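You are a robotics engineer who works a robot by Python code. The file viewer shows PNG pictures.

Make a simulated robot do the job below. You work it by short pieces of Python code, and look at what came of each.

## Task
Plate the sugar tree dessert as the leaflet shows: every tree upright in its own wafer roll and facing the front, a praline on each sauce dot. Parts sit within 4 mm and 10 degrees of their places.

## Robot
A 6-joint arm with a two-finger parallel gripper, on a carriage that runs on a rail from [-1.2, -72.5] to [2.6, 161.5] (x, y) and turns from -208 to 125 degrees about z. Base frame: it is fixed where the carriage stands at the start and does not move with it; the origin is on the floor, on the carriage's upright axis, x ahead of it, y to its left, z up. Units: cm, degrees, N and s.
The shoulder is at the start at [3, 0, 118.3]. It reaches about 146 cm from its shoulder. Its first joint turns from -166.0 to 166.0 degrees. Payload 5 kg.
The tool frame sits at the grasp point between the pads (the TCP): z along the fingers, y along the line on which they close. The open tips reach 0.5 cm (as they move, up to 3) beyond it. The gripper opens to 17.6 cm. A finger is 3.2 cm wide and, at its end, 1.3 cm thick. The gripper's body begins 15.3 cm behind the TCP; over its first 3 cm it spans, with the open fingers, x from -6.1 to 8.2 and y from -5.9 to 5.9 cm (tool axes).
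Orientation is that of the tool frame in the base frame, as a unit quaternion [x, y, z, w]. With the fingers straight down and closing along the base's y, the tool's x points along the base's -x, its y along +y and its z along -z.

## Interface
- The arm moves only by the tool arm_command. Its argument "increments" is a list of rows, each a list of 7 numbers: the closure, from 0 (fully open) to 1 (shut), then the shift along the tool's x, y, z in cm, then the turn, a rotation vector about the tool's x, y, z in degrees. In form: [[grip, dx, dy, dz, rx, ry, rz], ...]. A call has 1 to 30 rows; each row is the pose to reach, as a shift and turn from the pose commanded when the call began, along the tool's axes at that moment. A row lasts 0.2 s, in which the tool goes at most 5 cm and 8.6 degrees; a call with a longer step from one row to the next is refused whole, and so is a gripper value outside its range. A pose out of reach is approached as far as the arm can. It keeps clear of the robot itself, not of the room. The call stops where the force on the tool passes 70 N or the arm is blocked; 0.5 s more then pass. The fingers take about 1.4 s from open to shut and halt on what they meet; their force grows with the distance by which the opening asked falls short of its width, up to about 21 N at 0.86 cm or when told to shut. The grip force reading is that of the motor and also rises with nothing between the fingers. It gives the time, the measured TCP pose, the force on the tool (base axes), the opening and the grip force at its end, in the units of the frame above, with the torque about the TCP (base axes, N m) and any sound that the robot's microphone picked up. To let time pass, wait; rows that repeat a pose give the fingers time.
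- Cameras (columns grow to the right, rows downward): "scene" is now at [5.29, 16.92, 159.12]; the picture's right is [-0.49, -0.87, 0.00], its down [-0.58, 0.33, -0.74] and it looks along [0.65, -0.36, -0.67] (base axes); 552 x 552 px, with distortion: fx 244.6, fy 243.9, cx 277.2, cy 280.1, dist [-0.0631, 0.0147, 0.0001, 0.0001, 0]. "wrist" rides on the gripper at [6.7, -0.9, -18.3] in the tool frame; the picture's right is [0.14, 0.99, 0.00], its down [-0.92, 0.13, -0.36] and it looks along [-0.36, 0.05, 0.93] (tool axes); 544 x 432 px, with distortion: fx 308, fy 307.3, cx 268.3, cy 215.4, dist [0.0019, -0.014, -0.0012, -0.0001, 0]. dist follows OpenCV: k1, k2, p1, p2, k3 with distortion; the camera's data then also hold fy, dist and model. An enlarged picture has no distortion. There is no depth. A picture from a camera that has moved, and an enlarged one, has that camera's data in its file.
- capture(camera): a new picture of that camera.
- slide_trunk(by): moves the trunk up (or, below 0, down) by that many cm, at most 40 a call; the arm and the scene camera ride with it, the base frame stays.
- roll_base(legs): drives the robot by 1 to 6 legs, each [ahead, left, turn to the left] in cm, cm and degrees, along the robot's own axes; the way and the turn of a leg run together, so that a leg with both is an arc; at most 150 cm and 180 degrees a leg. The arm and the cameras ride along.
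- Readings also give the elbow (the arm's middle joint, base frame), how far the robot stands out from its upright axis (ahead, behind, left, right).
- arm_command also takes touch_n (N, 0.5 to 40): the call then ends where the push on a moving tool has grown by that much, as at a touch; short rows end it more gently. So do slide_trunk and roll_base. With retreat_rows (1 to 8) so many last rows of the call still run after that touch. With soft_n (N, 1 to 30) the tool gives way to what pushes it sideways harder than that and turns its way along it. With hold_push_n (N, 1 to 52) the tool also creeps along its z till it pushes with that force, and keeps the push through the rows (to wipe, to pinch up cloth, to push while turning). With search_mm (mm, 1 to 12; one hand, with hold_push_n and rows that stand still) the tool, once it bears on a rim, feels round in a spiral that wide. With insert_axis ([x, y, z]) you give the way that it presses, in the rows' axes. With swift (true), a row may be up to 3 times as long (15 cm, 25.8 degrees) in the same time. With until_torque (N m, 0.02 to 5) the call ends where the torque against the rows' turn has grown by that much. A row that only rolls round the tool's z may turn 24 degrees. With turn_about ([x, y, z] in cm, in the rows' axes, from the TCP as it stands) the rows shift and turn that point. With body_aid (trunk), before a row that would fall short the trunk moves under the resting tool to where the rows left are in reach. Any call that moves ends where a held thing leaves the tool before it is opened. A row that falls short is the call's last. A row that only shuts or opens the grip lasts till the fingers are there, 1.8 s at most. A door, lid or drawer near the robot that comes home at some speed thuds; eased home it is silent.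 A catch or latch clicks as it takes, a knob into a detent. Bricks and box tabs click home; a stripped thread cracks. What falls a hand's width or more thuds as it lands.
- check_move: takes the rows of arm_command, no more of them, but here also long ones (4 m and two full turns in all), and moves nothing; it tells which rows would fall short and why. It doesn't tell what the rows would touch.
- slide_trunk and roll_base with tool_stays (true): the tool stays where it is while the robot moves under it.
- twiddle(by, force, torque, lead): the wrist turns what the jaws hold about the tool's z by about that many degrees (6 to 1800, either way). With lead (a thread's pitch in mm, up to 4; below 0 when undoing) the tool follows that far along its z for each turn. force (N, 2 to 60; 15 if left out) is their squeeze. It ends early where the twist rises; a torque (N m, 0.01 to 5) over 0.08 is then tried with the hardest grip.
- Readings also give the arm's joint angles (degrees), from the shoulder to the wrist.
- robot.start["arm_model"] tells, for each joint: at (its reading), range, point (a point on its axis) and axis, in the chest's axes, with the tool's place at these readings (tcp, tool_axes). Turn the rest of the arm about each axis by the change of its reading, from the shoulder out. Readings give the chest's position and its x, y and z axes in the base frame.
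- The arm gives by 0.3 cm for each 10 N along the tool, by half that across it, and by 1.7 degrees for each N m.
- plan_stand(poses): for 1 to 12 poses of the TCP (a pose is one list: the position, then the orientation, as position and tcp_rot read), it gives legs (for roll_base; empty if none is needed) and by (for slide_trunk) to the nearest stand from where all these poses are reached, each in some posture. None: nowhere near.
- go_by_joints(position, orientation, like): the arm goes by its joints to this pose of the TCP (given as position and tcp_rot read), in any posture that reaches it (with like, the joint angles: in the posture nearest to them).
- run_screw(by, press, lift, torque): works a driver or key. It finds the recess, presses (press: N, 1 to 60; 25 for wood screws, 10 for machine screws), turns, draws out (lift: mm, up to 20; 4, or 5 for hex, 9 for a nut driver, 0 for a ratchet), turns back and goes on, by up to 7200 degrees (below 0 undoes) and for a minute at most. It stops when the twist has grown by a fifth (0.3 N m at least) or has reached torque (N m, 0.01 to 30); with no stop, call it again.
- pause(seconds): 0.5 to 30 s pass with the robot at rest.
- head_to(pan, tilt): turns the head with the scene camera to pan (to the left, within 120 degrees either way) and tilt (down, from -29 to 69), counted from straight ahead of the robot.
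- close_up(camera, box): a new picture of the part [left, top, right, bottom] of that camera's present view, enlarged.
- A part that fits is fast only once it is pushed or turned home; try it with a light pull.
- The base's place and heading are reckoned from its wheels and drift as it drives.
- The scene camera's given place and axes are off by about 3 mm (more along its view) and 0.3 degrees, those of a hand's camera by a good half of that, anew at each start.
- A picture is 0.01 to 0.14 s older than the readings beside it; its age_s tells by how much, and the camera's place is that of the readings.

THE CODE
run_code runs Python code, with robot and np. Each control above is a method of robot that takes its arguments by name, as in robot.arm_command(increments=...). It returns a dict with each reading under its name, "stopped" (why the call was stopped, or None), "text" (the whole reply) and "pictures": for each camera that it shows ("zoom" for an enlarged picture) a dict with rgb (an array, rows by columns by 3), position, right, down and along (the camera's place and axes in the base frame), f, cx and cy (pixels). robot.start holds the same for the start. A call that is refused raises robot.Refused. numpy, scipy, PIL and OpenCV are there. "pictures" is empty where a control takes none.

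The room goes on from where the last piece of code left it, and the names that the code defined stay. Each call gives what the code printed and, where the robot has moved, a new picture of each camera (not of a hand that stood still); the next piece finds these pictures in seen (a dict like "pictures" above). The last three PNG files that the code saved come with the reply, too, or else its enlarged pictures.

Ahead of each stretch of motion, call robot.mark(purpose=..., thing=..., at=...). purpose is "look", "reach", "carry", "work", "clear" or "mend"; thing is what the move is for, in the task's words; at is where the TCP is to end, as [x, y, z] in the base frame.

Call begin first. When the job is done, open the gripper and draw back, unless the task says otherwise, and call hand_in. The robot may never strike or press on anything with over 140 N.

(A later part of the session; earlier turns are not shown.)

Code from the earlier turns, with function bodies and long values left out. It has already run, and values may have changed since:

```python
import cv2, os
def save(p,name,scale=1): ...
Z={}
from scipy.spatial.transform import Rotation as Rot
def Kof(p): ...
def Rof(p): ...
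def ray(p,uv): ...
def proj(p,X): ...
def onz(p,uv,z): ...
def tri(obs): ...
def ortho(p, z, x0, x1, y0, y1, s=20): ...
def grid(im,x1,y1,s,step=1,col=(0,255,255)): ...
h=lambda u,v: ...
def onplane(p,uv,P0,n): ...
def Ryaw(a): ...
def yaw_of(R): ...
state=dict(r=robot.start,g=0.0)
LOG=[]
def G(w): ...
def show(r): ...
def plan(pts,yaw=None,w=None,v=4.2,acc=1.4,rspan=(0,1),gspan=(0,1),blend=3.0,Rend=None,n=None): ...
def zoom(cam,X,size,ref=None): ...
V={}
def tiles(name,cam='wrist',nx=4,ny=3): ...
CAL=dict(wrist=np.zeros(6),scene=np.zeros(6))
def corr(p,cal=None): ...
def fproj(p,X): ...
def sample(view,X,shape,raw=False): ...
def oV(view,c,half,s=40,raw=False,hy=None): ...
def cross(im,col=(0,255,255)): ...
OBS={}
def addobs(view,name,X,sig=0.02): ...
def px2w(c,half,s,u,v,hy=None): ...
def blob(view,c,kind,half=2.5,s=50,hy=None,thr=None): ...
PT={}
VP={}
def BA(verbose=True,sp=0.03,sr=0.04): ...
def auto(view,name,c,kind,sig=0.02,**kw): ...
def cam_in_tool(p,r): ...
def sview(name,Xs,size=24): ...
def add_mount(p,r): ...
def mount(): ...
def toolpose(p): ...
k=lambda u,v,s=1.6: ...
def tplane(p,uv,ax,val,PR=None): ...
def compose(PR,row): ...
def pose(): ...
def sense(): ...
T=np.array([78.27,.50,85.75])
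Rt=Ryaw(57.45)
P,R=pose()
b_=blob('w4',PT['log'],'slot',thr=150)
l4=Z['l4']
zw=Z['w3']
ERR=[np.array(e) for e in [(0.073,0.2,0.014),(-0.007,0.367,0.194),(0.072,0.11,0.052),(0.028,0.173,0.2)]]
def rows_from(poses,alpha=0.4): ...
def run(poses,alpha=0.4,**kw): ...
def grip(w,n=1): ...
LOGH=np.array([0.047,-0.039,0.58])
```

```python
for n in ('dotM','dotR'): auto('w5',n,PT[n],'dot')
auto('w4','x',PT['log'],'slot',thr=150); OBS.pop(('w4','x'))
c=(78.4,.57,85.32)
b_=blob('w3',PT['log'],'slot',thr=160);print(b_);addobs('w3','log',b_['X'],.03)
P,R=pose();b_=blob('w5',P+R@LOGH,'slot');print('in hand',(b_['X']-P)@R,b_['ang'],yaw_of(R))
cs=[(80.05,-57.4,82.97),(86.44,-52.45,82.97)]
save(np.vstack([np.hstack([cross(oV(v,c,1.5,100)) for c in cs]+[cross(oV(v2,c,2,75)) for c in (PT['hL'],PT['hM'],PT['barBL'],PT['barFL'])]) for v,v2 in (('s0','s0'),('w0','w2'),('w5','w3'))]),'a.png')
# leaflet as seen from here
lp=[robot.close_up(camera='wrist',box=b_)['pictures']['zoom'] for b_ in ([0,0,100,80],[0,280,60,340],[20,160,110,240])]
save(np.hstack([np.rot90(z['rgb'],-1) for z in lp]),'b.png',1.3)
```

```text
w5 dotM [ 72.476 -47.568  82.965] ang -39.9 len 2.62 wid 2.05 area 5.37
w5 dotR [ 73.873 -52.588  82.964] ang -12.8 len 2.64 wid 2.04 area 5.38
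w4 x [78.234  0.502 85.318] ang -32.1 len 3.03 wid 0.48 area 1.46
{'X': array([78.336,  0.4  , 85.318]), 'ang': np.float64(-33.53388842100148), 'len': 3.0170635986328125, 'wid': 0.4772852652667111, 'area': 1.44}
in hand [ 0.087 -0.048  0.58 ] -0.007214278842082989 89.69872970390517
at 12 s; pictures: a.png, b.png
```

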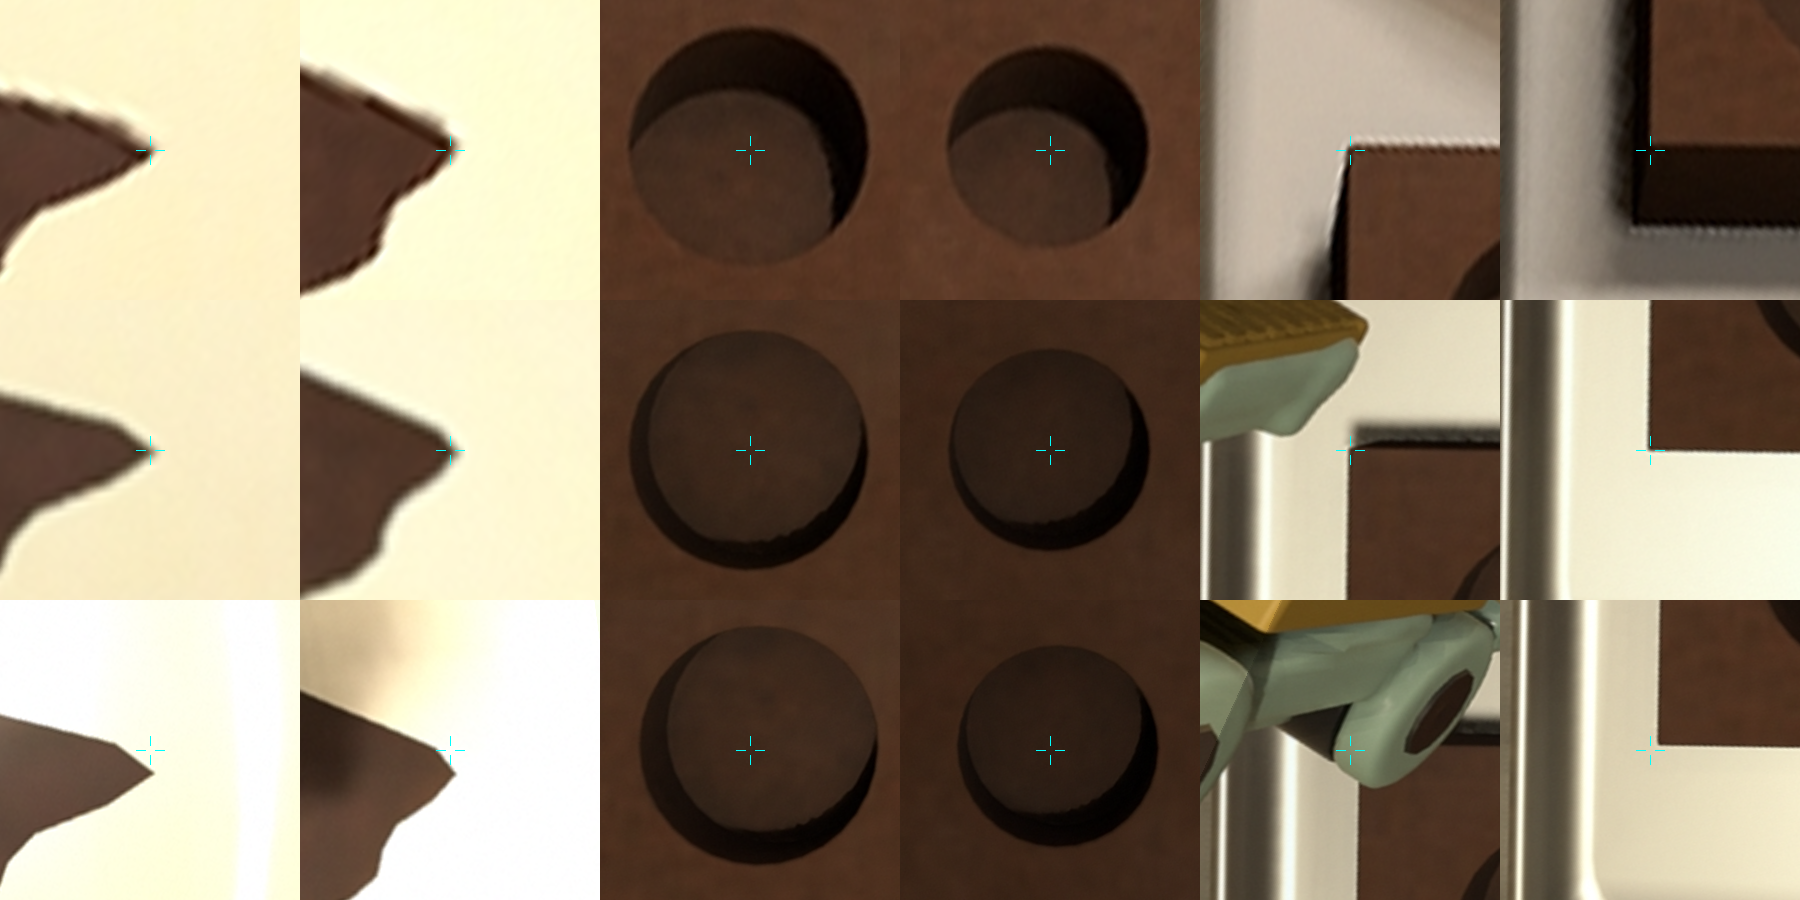

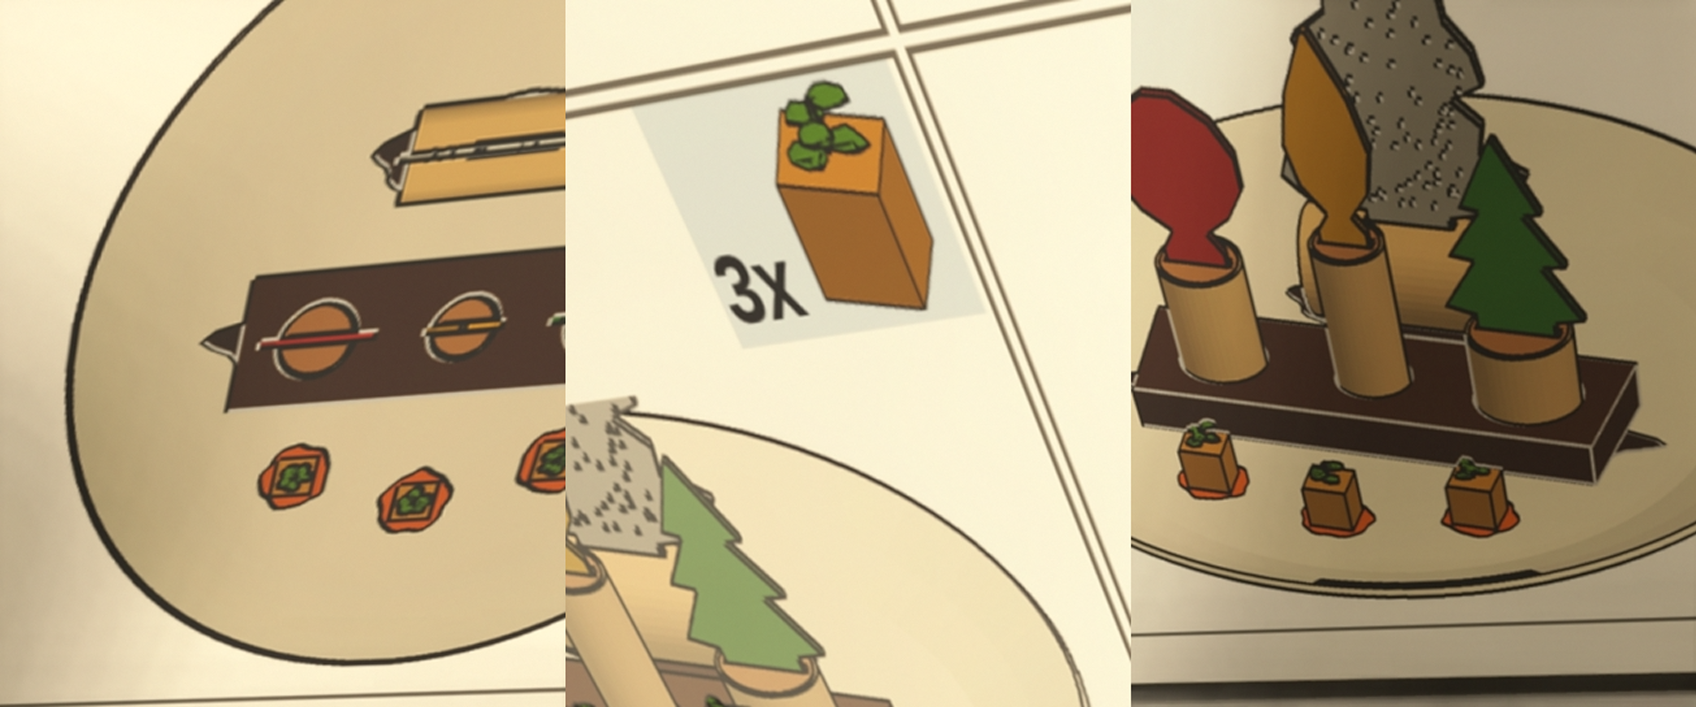

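```python
cs=[(80.05,-57.4,82.97),(86.44,-52.45,82.97)]
for vi,v,pp in [(0,'s0',[(156,151),(458,147)]),(1,'w0',[(157,451),(457,451)]),(2,'w5',[(154,773),(456,773)])]:
    for k_,n in enumerate(('longR','shR')): addobs(v,n,px2w(cs[k_],1.5,100,pp[k_][0]-300*k_,pp[k_][1]-300*vi),.025)
for n,k_,uv in [('hL',2,(759,745)),('hM',3,(1058,746)),('barFL',5,(1658,745))]:
    addobs('w3',n,px2w(PT[n],2,75,uv[0]-300*k_,uv[1]-600),.02)
for v in V:
    V[v]['full']['view']=v
    for t in V[v]['tiles']: t['view']=v
BA(sp=0.08,sr=0.1)
def corr(p,cal=None):
    c=(cal or CAL)[p['cam']]+VP.get(p.get('view'),np.zeros(6));R=Rof(p);R2=R@Rot.from_rotvec(c[:3],degrees=True).as_matrix()
    q=dict(p);q['position']=np.array(p['position'])+R@c[3:6];q['right'],q['down'],q['along']=R2.T;return q
def truetool(v):
    q=corr(V[v]['full']);c=CAL['wrist'];Rn=Rof(q)@Rot.from_rotvec(c[:3],degrees=True).as_matrix().T;Pn=q['position']-Rn@c[3:]
    t,Rm=mount();R=Rn@Rm.T;return Pn-R@t,R
for v in ('w0','w1','w2','w3','w5'):
    P,R=truetool(v);Pr,Rr=toolpose(V[v]['full']);print(v,P,'true-reported',P-Pr,Rot.from_matrix(R@Rr.T).as_rotvec(degrees=True))
P,R=truetool('w5');b_=blob('w5',P+R@LOGH,'slot');print('in hand',(b_['X']-P)@R,b_['X'],b_['ang'],yaw_of(R))
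```

```text
cal {'wrist': array([ 0.008,  0.026,  0.071,  0.042, -0.064, -0.002]), 'scene': array([-0.054,  0.283,  0.089,  0.147, -0.152,  0.175])} 
 sd {'wrist': array([0.105, 0.093, 0.099, 0.087, 0.11 , 0.211]), 'scene': array([0.15 , 0.127, 0.134, 0.193, 0.228, 0.233])} cost 4.494376208351914
barBL [73.155  3.545 83.75 ] sd [0.098 0.105 0.237] s0:0.00 w2:0.00
barFL [67.995  3.636 83.719] sd [0.097 0.104 0.232] s0:0.01 w2:0.01 w3:0.00
barFR [ 67.705 -12.932  83.786] sd [0.091 0.094 0.23 ] s0:0.00 w1:0.00
barc [ 72.869 -13.041  83.788] sd [0.093 0.094 0.234] s0:0.01 w1:0.01
dotL [ 73.991 -42.657  83.068] sd [0.1   0.1   0.235] s0:0.02 w0:0.01 w1:0.01
dotM [ 72.573 -47.667  83.051] sd [0.102 0.103 0.235] s0:0.01 w0:0.01 w5:0.00
dotR [ 73.956 -52.685  83.05 ] sd [0.105 0.108 0.237] s0:0.01 w0:0.00 w5:0.00
fat [102.523  -3.201  85.294] sd [0.133 0.118 0.265] s0:0.01 w0:0.01 w1:0.00 w2:0.01
hL [70.545  0.693 83.756] sd [0.095 0.101 0.233] s0:0.00 w2:0.01 w3:0.00
hM [70.448 -4.715 83.77 ] sd [0.093 0.097 0.233] s0:0.00 w2:0.00 w3:0.00
hR [ 70.358 -10.127  83.766] sd [0.092 0.095 0.233] s0:0.01 w1:0.01
log [78.259  0.364 85.374] sd [0.094 0.103 0.237] w1:0.00 s0:0.01 w2:0.01 w3:0.00
long [ 79.576 -47.682  83.059] sd [0.108 0.105 0.244] s0:0.00 w0:0.00
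longL [ 79.943 -37.897  83.057] sd [0.102 0.1   0.241] s0:0.00 w0:0.01 w1:0.01
longR [ 79.884 -57.536  83.063] sd [0.11  0.116 0.247] s0:0.00 w0:0.00 w5:0.01
mid [ 80.673 -22.114  86.772] sd [0.097 0.095 0.238] s0:0.01 w0:0.01
shL [ 86.314 -42.856  83.048] sd [0.109 0.106 0.248] s0:0.01 w0:0.01 w1:0.01
shR [ 86.274 -52.612  83.079] sd [0.109 0.113 0.252] s0:0.01 w0:0.01 w5:0.01
short [ 86.005 -47.704  83.058] sd [0.113 0.109 0.251] s0:0.02 w0:0.01
thin [ 96.806 -21.566  87.594] sd [0.116 0.105 0.255] s0:0.01 w0:0.00
s0 [-0.006  0.031  0.01   0.01  -0.011  0.004]
w0 [-0.029  0.012  0.034  0.003 -0.011  0.001]
w1 [ 0.001 -0.019 -0.009  0.001  0.008  0.009]
w2 [ 0.036 -0.006  0.024 -0.019 -0.035  0.017]
w3 [-0.014  0.031 -0.002  0.053  0.029 -0.005]
w5 [ 0.008 -0.01  -0.022 -0.03  -0.005 -0.023]
w0 [ 55.412 -52.16  114.054] true-reported [-0.001  0.008 -0.002] [ 0.027 -0.025 -0.027]
w1 [ 70.058 -18.834 106.011] true-reported [ 0.011  0.003 -0.006] [-0.016 -0.014  0.002]
w2 [78.403  0.73  94.206] true-reported [ 0.003 -0.043 -0.033] [-0.032  0.018 -0.025]
w3 [78.316  0.329 85.678] true-reported [-0.046  0.053  0.017] [0.025 0.02  0.013]
w5 [ 86.097 -47.605  91.074] true-reported [ 0.035 -0.01   0.019] [-0.006 -0.018  0.017]
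in hand [ 0.17  -0.069  0.58 ] [ 86.168 -47.775  90.494] -0.05311657256783731 89.71528168491085
at 12 s; pictures: none, as the robot has not moved
```

```python
# bar height from its front face in the scene picture
im=oV('s0',PT['barFL']+[-.5,-3,0],1.5,100).astype(float).mean(2)[:,100:200].mean(1)
d=np.diff(im);i0=np.argmin(d[60:140])+60;i1=np.argmax(d[150:])+150
q=corr(V['s0']['full']);xt=PT['barFL'][0]+1.0-(i0+.5)/100;xb=PT['barFL'][0]+1.0-(i1+.5)/100
zt_=PT['barFL'][2];zb=q['position'][2]-(q['position'][2]-zt_)*(xt-q['position'][0])/(xb-q['position'][0]);print(xt,xb,'tray floor',zb,'bar h',zt_-zb)
ZTRAY=zb;ZPL=83.05
P,R=truetool('w5');Pr,Rr=pose();H=(b_['X']-P)@R;Rt=Ryaw(89.7)
tgt=np.array([86.08,-47.70,ZPL+(PT['log'][2]-ZTRAY)])-Rt@H+(Pr-P);print(tgt)
r=run(plan([tgt+[0,0,-.12]],Rend=Rt,v=1.6,acc=.55))
tiles('w6');sview('s6',[(86,-47.6,85)],20)
P,R=pose();print(blob('w6',P+R@H,'slot'))
save(V['s6']['tiles'][0],'c.png',1.5)
save(cross(oV('w6',(86.08,-47.7,85.97),7,50)),'a.png')
```

```text
68.030258461645 66.940258461645 tray floor 82.38314245861673 bar h 1.336033204483158
[ 85.977 -47.519  86.603]
6 rows | at [ 86.077 -47.542  86.585] yaw 89.76 z [ 0.005 -0.002 -1.   ] | miss [ 0.099 -0.022  0.102] | vs cmd [0.119 0.164 0.264] [-0.143 -0.277  0.063]
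   t 13.7 F [-0.1, -0.8, 4.6] T [0.02, -0.09, 0.06] w 3.29 ff 12.0 stop None
{'X': array([ 86.152, -47.732,  86.006]), 'ang': np.float64(0.014426713730837967), 'len': 2.98, 'wid': 0.45060402684563755, 'area': 1.3428}
at 14 s; pictures: scene, wrist, c.png, a.png
```

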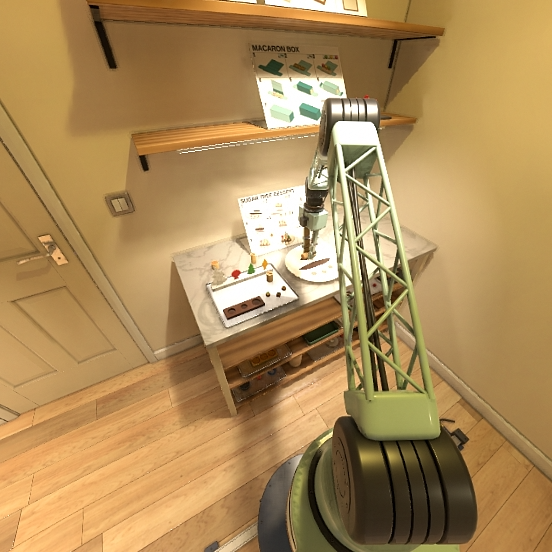

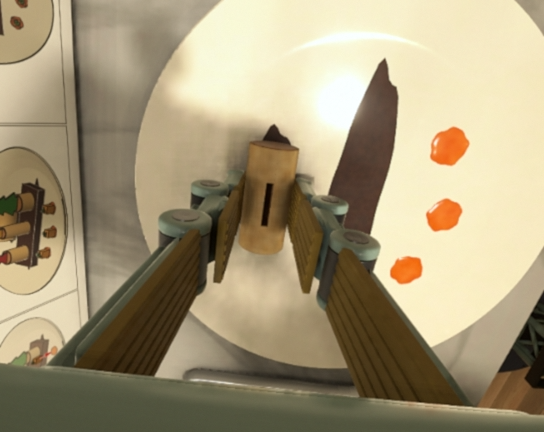

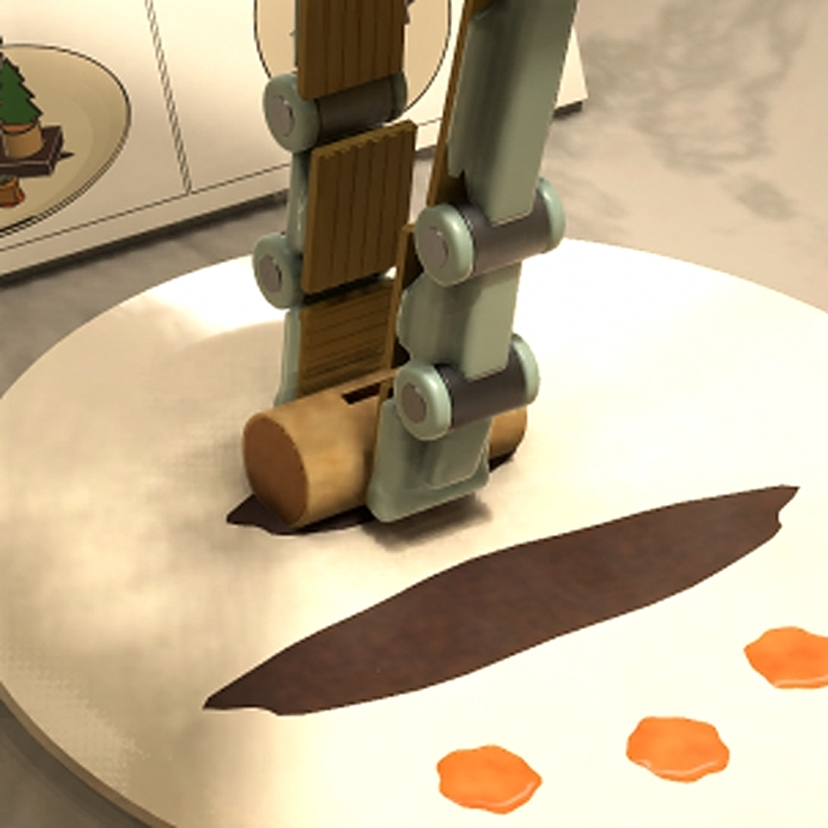

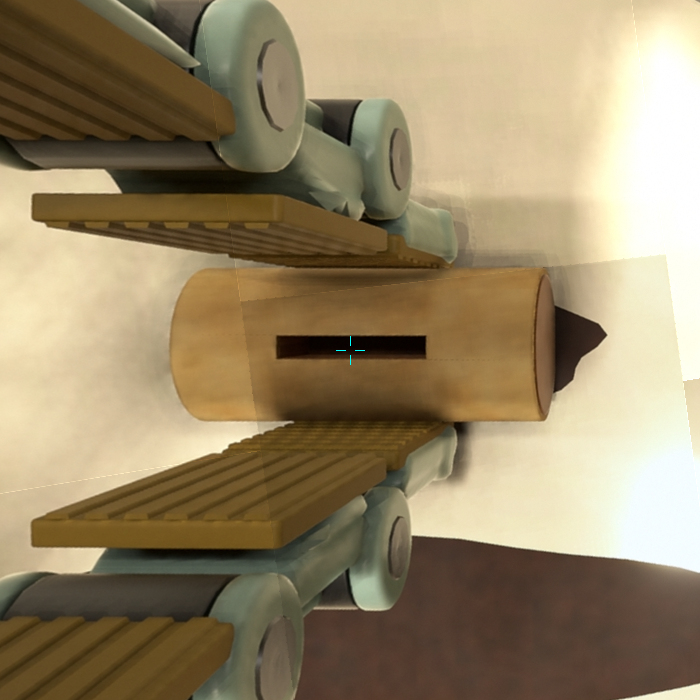

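```python
for n in ('dotL','dotM','dotR'): auto('w6',n,PT[n],'dot')
_tiles=tiles
def tiles(name,**kw):
    v=_tiles(name,**kw);v['full']['view']=name
    for t in v['tiles']: t['view']=name
    return v
for t in V['w6']['tiles']+[V['w6']['full']]: t['view']='w6'
BA(False,sp=0.06,sr=0.06);P,R=truetool('w6');print('log slot',P+R@H,'smear',PT['short'])
def oX(view,c,hy,hz,s=40):
    if isinstance(view,str): view=V[view]
    ZZ,YY=np.meshgrid(c[2]+hz-np.arange(int(2*hz*s))/s,c[1]+hy-np.arange(int(2*hy*s))/s,indexing='ij')
    return sample(view,np.c_[np.full(ZZ.size,c[0]),YY.ravel(),ZZ.ravel()],ZZ.shape)
def gridX(im,c,hy,hz,s,step=1): return grid(im,c[2]+hz,c[1]+hy,s,step)
c=(87.1,-11,89.5)
save(np.vstack([gridX(oX(v,c,17,7,44),c,17,7,44) for v in ('s0','w1')]),'a.png')
c=(87.1,-11,84.2)
save(np.vstack([grid(oV(v,c,2.5,44,hy=17),89.6,6,44) for v in ('s0','w0','w1','w2','w3')]),'b.png')
```

```text
w6 dotL [ 73.996 -42.654  83.068] ang -52.7 len 2.63 wid 2.00 area 5.27
w6 dotM [ 72.53  -47.647  83.051] ang -30.6 len 2.61 wid 1.94 area 5.05
w6 dotR [ 73.973 -52.696  83.05 ] ang -16.6 len 2.64 wid 2.02 area 5.33
log slot [ 86.139 -47.709  85.992] smear [ 85.996 -47.701  83.062]
at 14 s; pictures: a.png, b.png
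```

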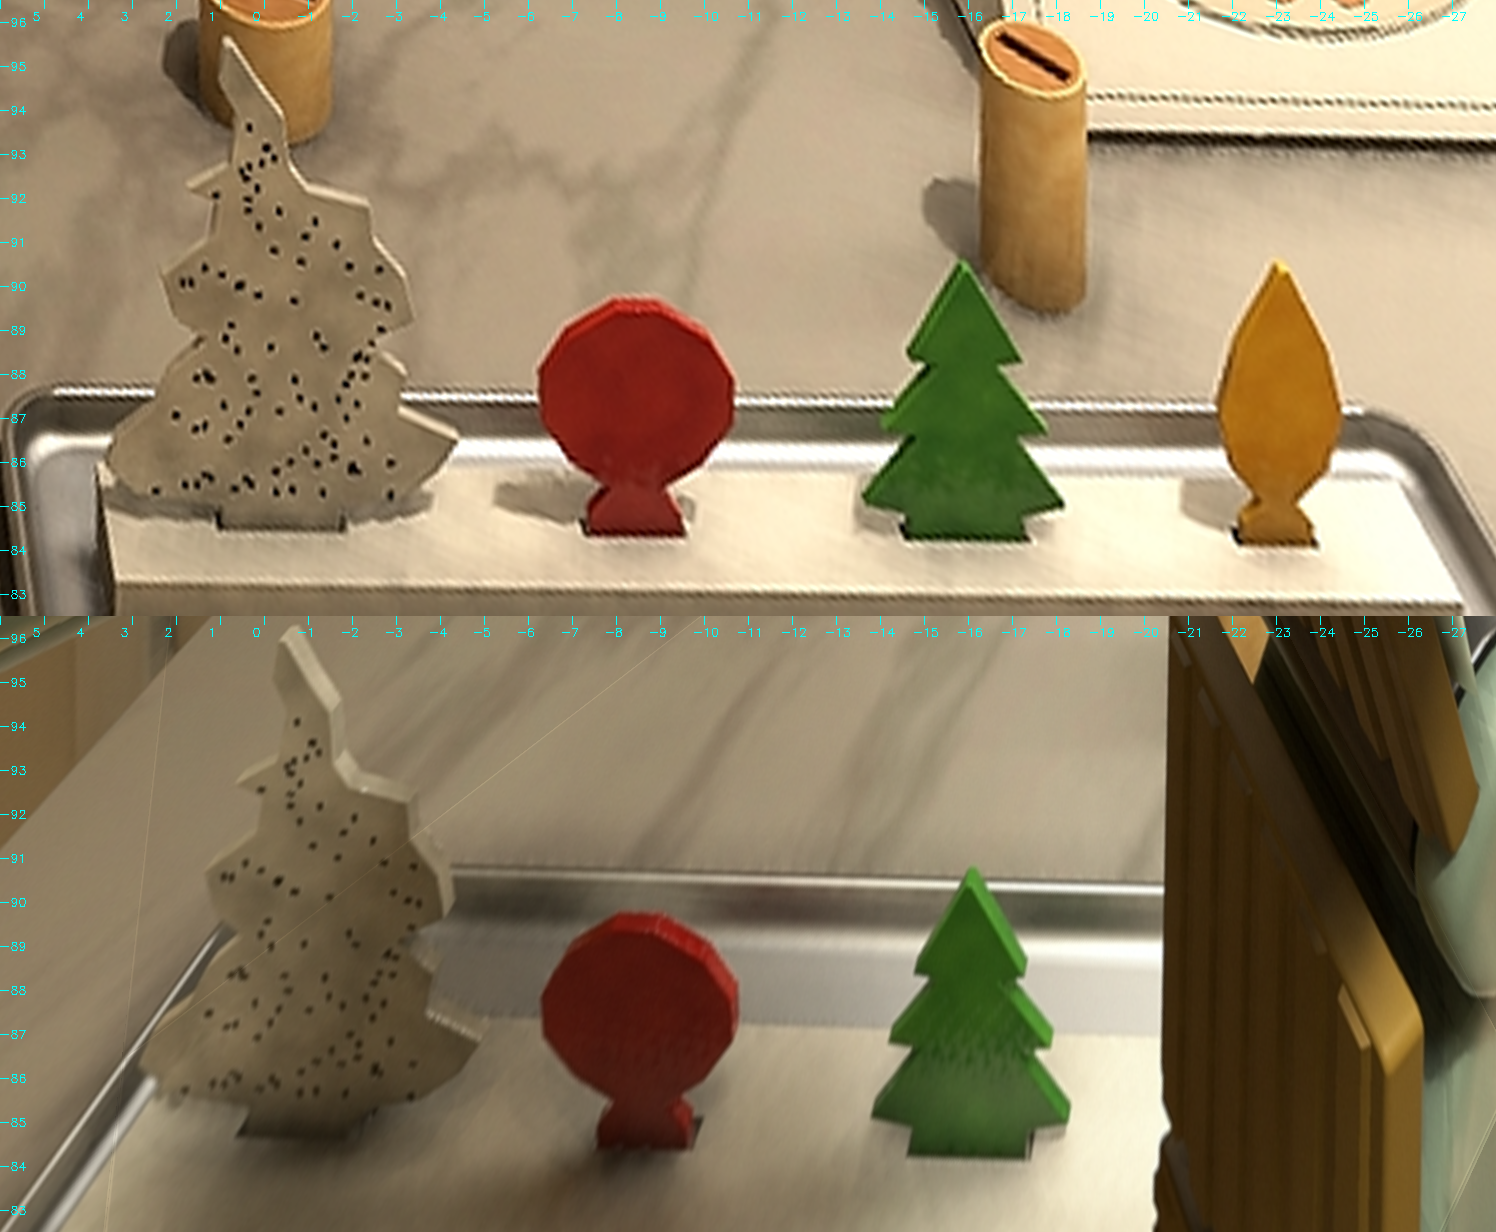

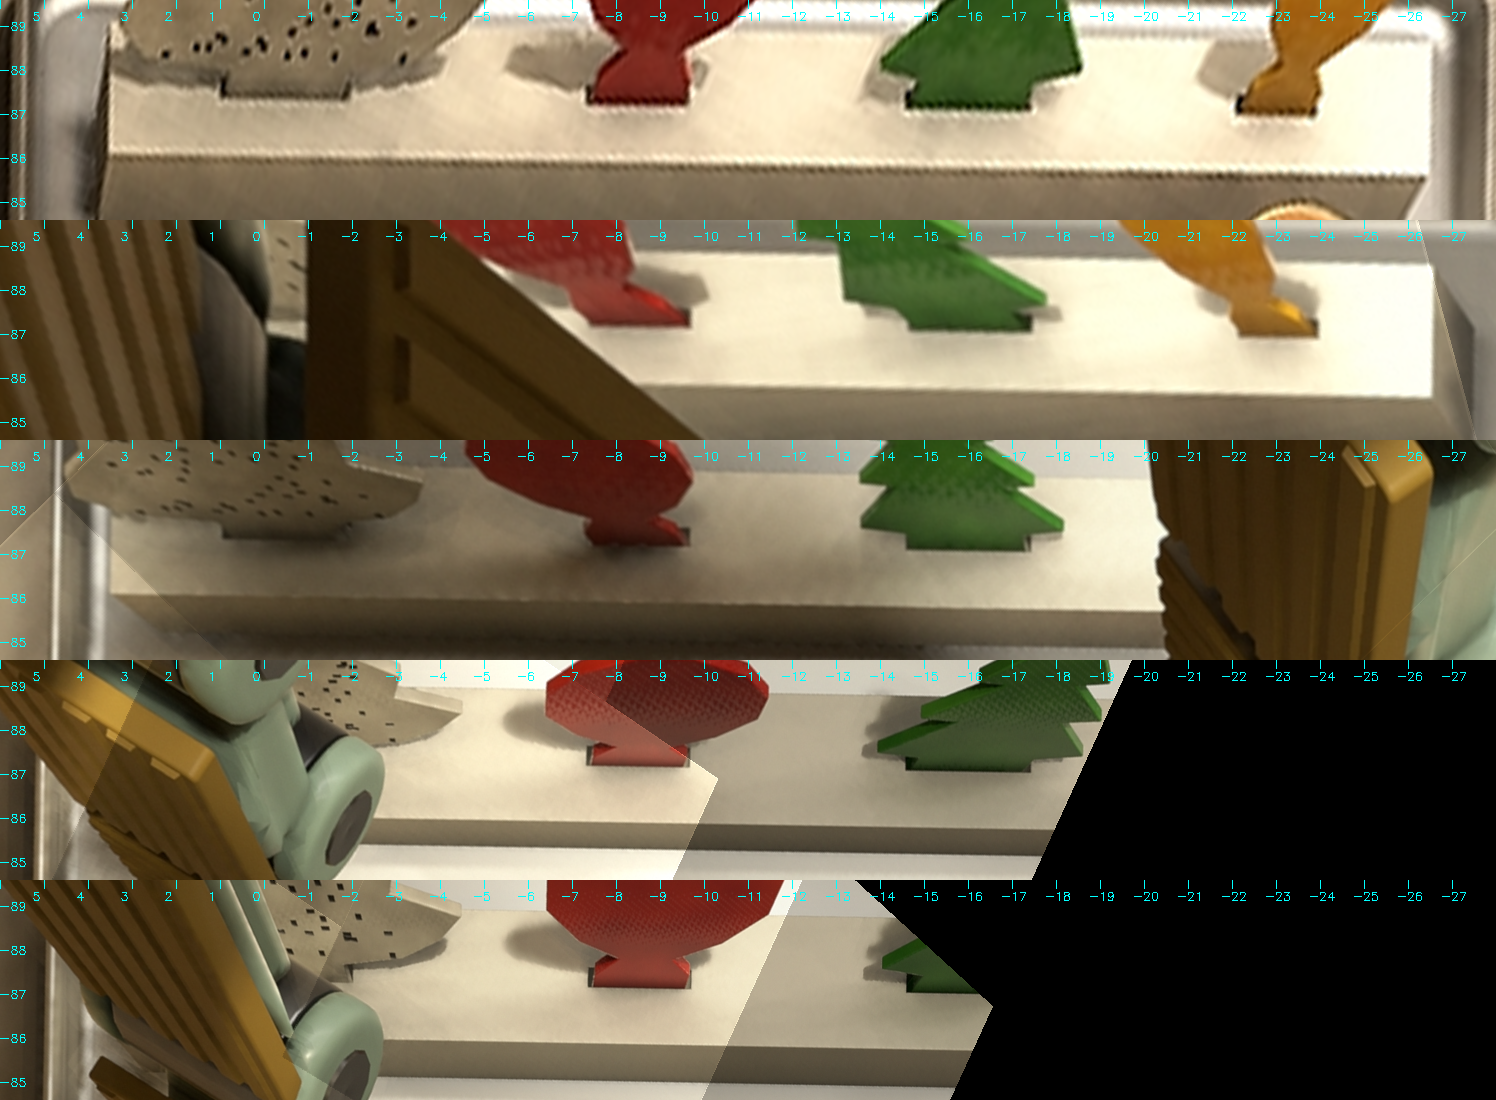

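```python
robot.mark(purpose='clear',thing='wafer log',at=[86.1,-47.5,91.5])
grip(4.4)
P,R=pose()
r=run(plan([(P[0],P[1],91.5)],Rend=Ryaw(89.7),v=2.5,acc=.9))
tiles('w7')
for n in ('dotL','dotM','dotR'): auto('w7',n,PT[n],'dot')
auto('w7','slotG',(86.14,-47.7,85.99),'slot')
sview('s7',[(86,-47.6,85),(74,-47.6,83)],20)
for t in V['s7']['tiles']+[V['s7']['full']]: t['view']='s0'
print(V['s7']['full']['position'],V['s0']['full']['position'],V['s7']['full']['along'])
print(blob('s7',(86.14,-47.7,85.99),'slot'))
save(np.hstack([cross(oV(v,(86.14,-47.7,85.99),6,60)) for v in ('w7','s7')]),'a.png')
```

```text
grip | at [ 86.073 -47.519  86.588] yaw 89.77 | vs cmd [0.115 0.187 0.267] t 14.9 F [0.1, 0.2, 0.7] w 4.39 ff 0.0 stop None
5 rows | at [ 86.04  -47.618  91.374] yaw 89.65 z [ 0.007 -0.003 -1.   ] | miss [-0.033 -0.099 -0.126] | vs cmd [0.041 0.093 0.073] [-0.146 -0.393 -0.053]
   t 16.2 F [0.8, 0.6, 1.0] T [0.05, 0.0, 0.04] w 4.39 ff 0.0 stop None
w7 dotL [ 73.367 -43.102  83.065] ang 41.7 len 2.44 wid 0.59 area 1.45
w7 dotM [ 72.543 -47.565  83.072] ang -43.5 len 2.62 wid 2.02 area 5.30
w7 dotR [ 73.916 -52.583  83.049] ang -15.3 len 2.63 wid 2.02 area 5.33
w7 slotG [ 86.1   -47.639  85.99 ] ang -0.0 len 2.98 wid 0.46 area 1.37
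[  5.29  16.92 159.12] [  5.29  16.92 159.12] [ 0.648 -0.362 -0.67 ]
{'X': array([ 86.177, -47.362,  85.99 ]), 'ang': np.float64(0.48608953662103477), 'len': 2.087294616699219, 'wid': 0.45398478605694126, 'area': 0.9476}
at 16 s; pictures: scene, wrist, a.png
```

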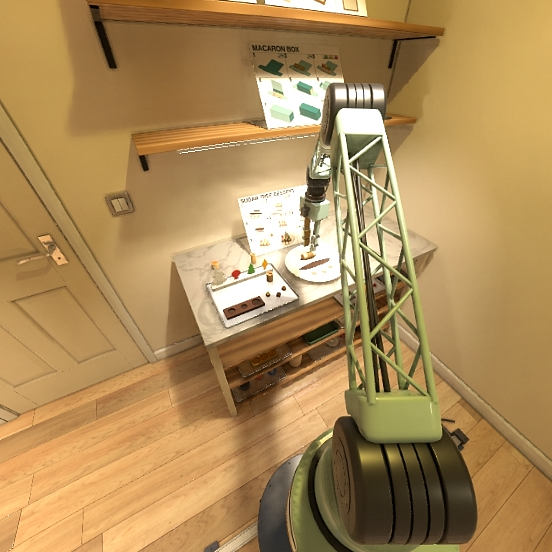

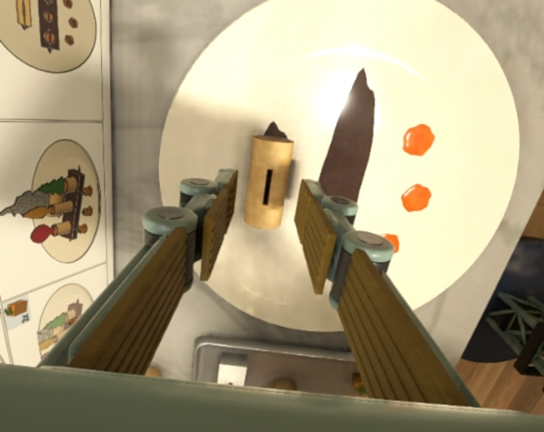

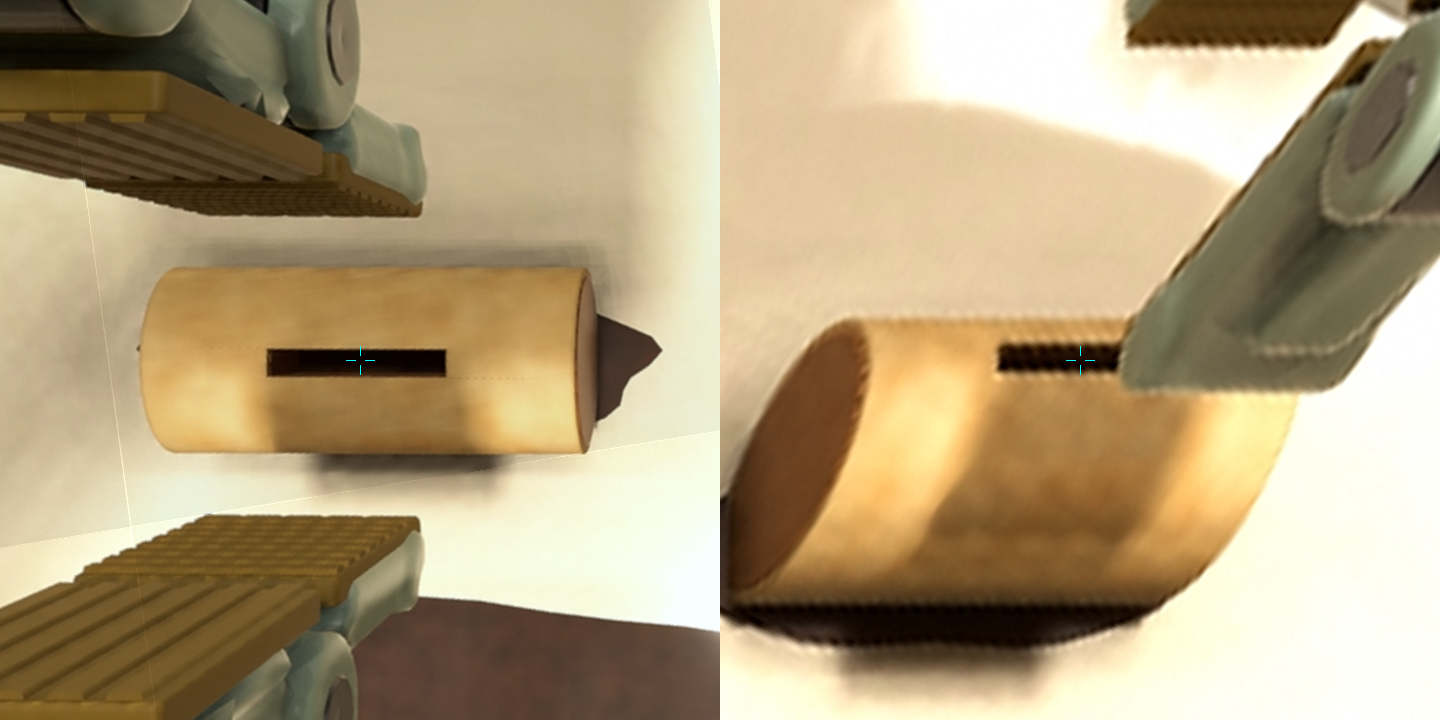

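```python
OBS.pop(('w7','dotL'))
for t in V['s7']['tiles']+[V['s7']['full']]: t['view']='s7'
for n in ('dotL','dotM','dotR'): auto('s7',n,PT[n],'dot',.025)
addobs('s7','slotG',np.array([86.177,-46.33-1.49,85.99]),.03)
addobs('w6','slotG',blob('w6',(86.14,-47.7,85.99),'slot')['X'])
BA(False,sp=0.06,sr=0.06)
for n in ('slotG','short','long','dotL','dotM','dotR'): print(n,PT[n])
print(CAL,{k:VP[k] for k in ('s0','s7','w6','w7')})
robot.mark(purpose='reach',thing='grey sugar tree',at=[87.55,-0.45,91.1])
r=run(plan([(86.5,-42,95.5),(87.4,-9,100.5),(87.55,-.45,100.5),(87.55,-.45,95.5)],yaw=89.1,w=2.6,blend=4))
tiles('w8');sview('s8',[(87.5,-.5,90)],22)
save(zoom('wrist',(87.5,-.5,88),16),'b.png',2);save(V['s8']['tiles'][0],'c.png',1.5)
```

```text
s7 dotL [ 74.003 -42.621  83.065] ang -36.1 len 2.62 wid 2.02 area 5.29
s7 dotM [ 72.581 -47.622  83.072] ang -48.8 len 2.61 wid 2.02 area 5.28
s7 dotR [ 73.992 -52.658  83.049] ang -36.2 len 2.63 wid 1.99 area 5.23
slotG [ 86.086 -47.733  86.096]
short [ 85.984 -47.671  83.089]
long [ 79.556 -47.651  83.095]
dotL [ 73.977 -42.634  83.089]
dotM [ 72.551 -47.636  83.101]
dotR [ 73.944 -52.65   83.093]
{'wrist': array([ 0.008,  0.012,  0.065,  0.082, -0.059,  0.017]), 'scene': array([-0.065,  0.309,  0.041,  0.141, -0.157,  0.11 ])} {'s0': array([-0.001,  0.008,  0.008,  0.001, -0.007,  0.01 ]), 's7': array([-0.001,  0.005, -0.006,  0.005,  0.001, -0.008]), 'w6': array([-0.006, -0.008,  0.021,  0.021,  0.024,  0.033]), 'w7': array([ 0.021,  0.001, -0.008, -0.004, -0.052, -0.01 ])}
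16 rows | at [87.48  -0.528 95.559] yaw 89.19 z [ 0.002  0.002 -1.   ] | miss [-0.07  -0.078  0.059] | vs cmd [-0.026  0.068  0.174] [ 0.098 -0.1    0.085]
   t 20.1 F [-0.3, 0.5, 0.3] T [0.03, 0.0, 0.0] w 2.62 ff 0.0 stop None
at 20 s; pictures: scene, wrist, b.png, c.png
```

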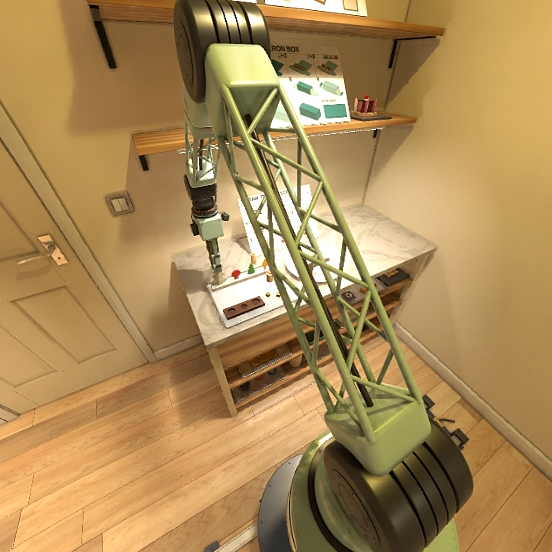

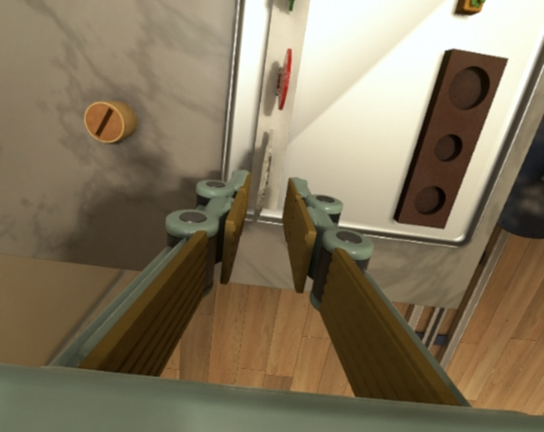

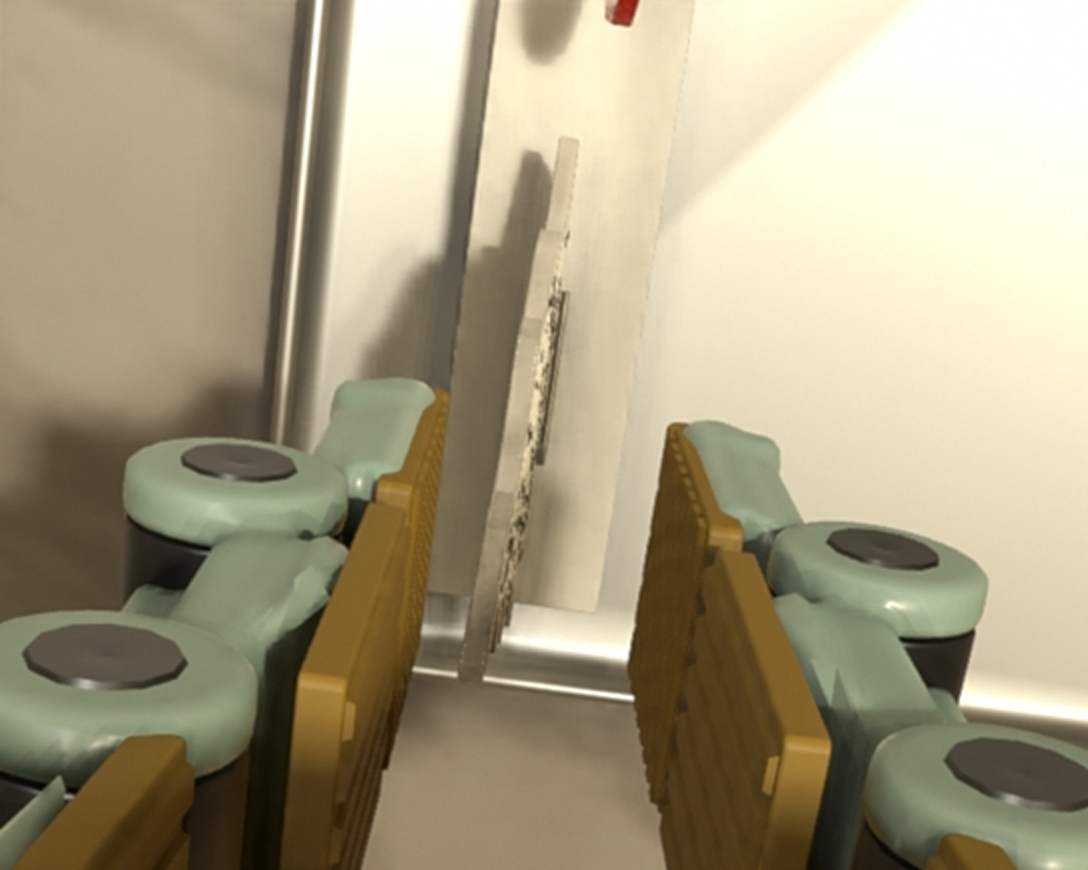

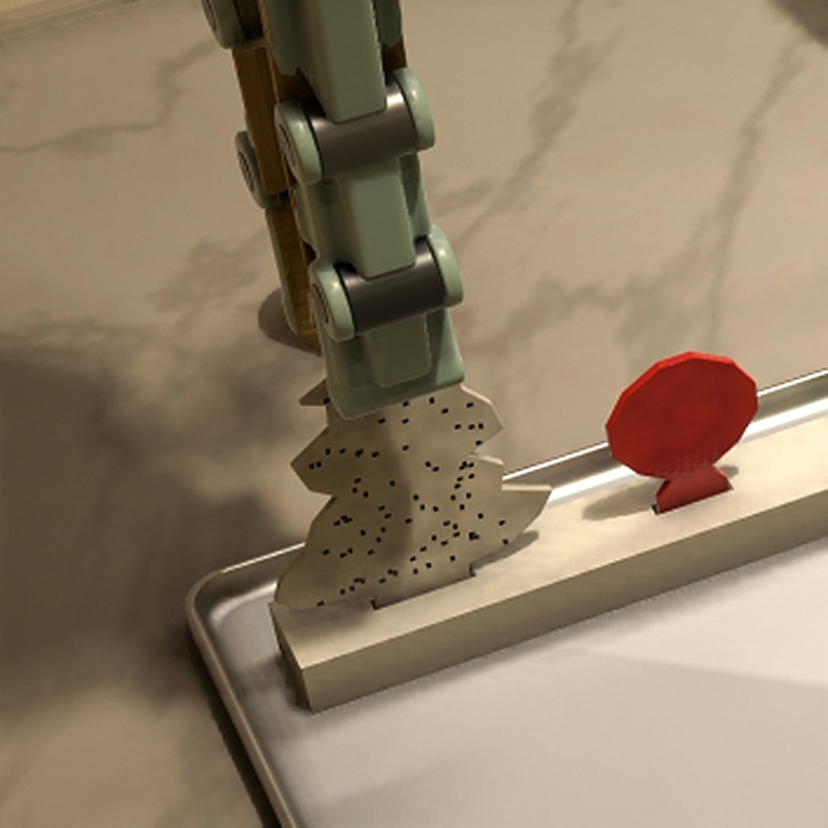

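```python
def circ(view,c,r0,s=60,band=0.3,verbose=False,sign=None):
    """fit the outer rim of a hole/disc of known radius on the plane z=c[2]"""
    half=r0+.8;im=cv2.GaussianBlur(oV(view,c,half,s).astype(np.float32),(0,0),1.2);g=np.log(im.mean(2)+8)
    n=g.shape[0];best=None
    th=np.linspace(0,2*np.pi,180,endpoint=False)
    def score(du,dv,r):
        v=[cv2.remap(g,(n/2+du+(r+e)*s*np.cos(th)).astype(np.float32)[None],(n/2+dv+(r+e)*s*np.sin(th)).astype(np.float32)[None],cv2.INTER_LINEAR)[0] for e in (.025,-.025)]
        d=v[0]-v[1];d=np.abs(d) if sign is None else d*sign
        return np.sum(np.tanh(d/0.05))
    rg=np.arange(-band*s,band*s+1,1.0)
    sc=np.array([[score(du,dv,r0) for du in rg] for dv in rg]);i,j=np.unravel_index(sc.argmax(),sc.shape)
    from scipy.optimize import minimize
    o=minimize(lambda x:-score(x[0],x[1],r0+x[2]/s),[rg[j],rg[i],0],method='Nelder-Mead',options=dict(initial_simplex=np.array([rg[j],rg[i],0])+np.vstack([np.zeros(3),np.eye(3)*.8])))
    return dict(X=px2w(c,half,s,n/2+o.x[0],n/2+o.x[1]),r=r0+o.x[2]/s,score=-o.fun)
HR=dict(hL=1.585,hM=1.335,hR=1.835)
for n in HR:
    o=circ('w8',PT[n],HR[n],sign=1);print(n,o,PT[n]);addobs('w8',n,o['X'])
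auto('w8','fat',PT['fat'],'slot')
BA(False,sp=0.06,sr=0.06);print(CAL,VP['w8']);P,R=truetool('w8');print(P,P-pose()[0])
c=(87.55,-4,84.25)
save(np.vstack([grid(oV(v,c,2,90,hy=8),89.55,4,90) for v in ('w8','s8','w2')]),'a.png')
zt=zoom('wrist',pose()[0]+pose()[1]@[1,0,2.5],6);zt['view']='w8';save(zt,'b.png',2)
```

```text
hL {'X': array([70.509,  0.657, 83.735]), 'r': np.float64(1.5897436669438163), 'score': np.float64(179.38072204589844)} [70.528  0.716 83.735]
hM {'X': array([70.418, -4.75 , 83.755]), 'r': np.float64(1.338018073800498), 'score': np.float64(179.8366241455078)} [70.431 -4.693 83.755]
hR {'X': array([ 70.312, -10.165,  83.757]), 'r': np.float64(1.8412987712749576), 'score': np.float64(179.16265869140625)} [ 70.341 -10.108  83.757]
w8 fat [102.528  -3.267  85.266] ang -29.9 len 2.87 wid 0.44 area 1.25
{'wrist': array([ 0.002,  0.01 ,  0.06 ,  0.07 , -0.049,  0.013]), 'scene': array([-0.048,  0.317,  0.059,  0.127, -0.155,  0.174])} [-0.017  0.007 -0.037 -0.006  0.033  0.024]
[87.478 -0.483 95.551] [-0.002  0.045 -0.008]
at 20 s; pictures: a.png, b.png
```

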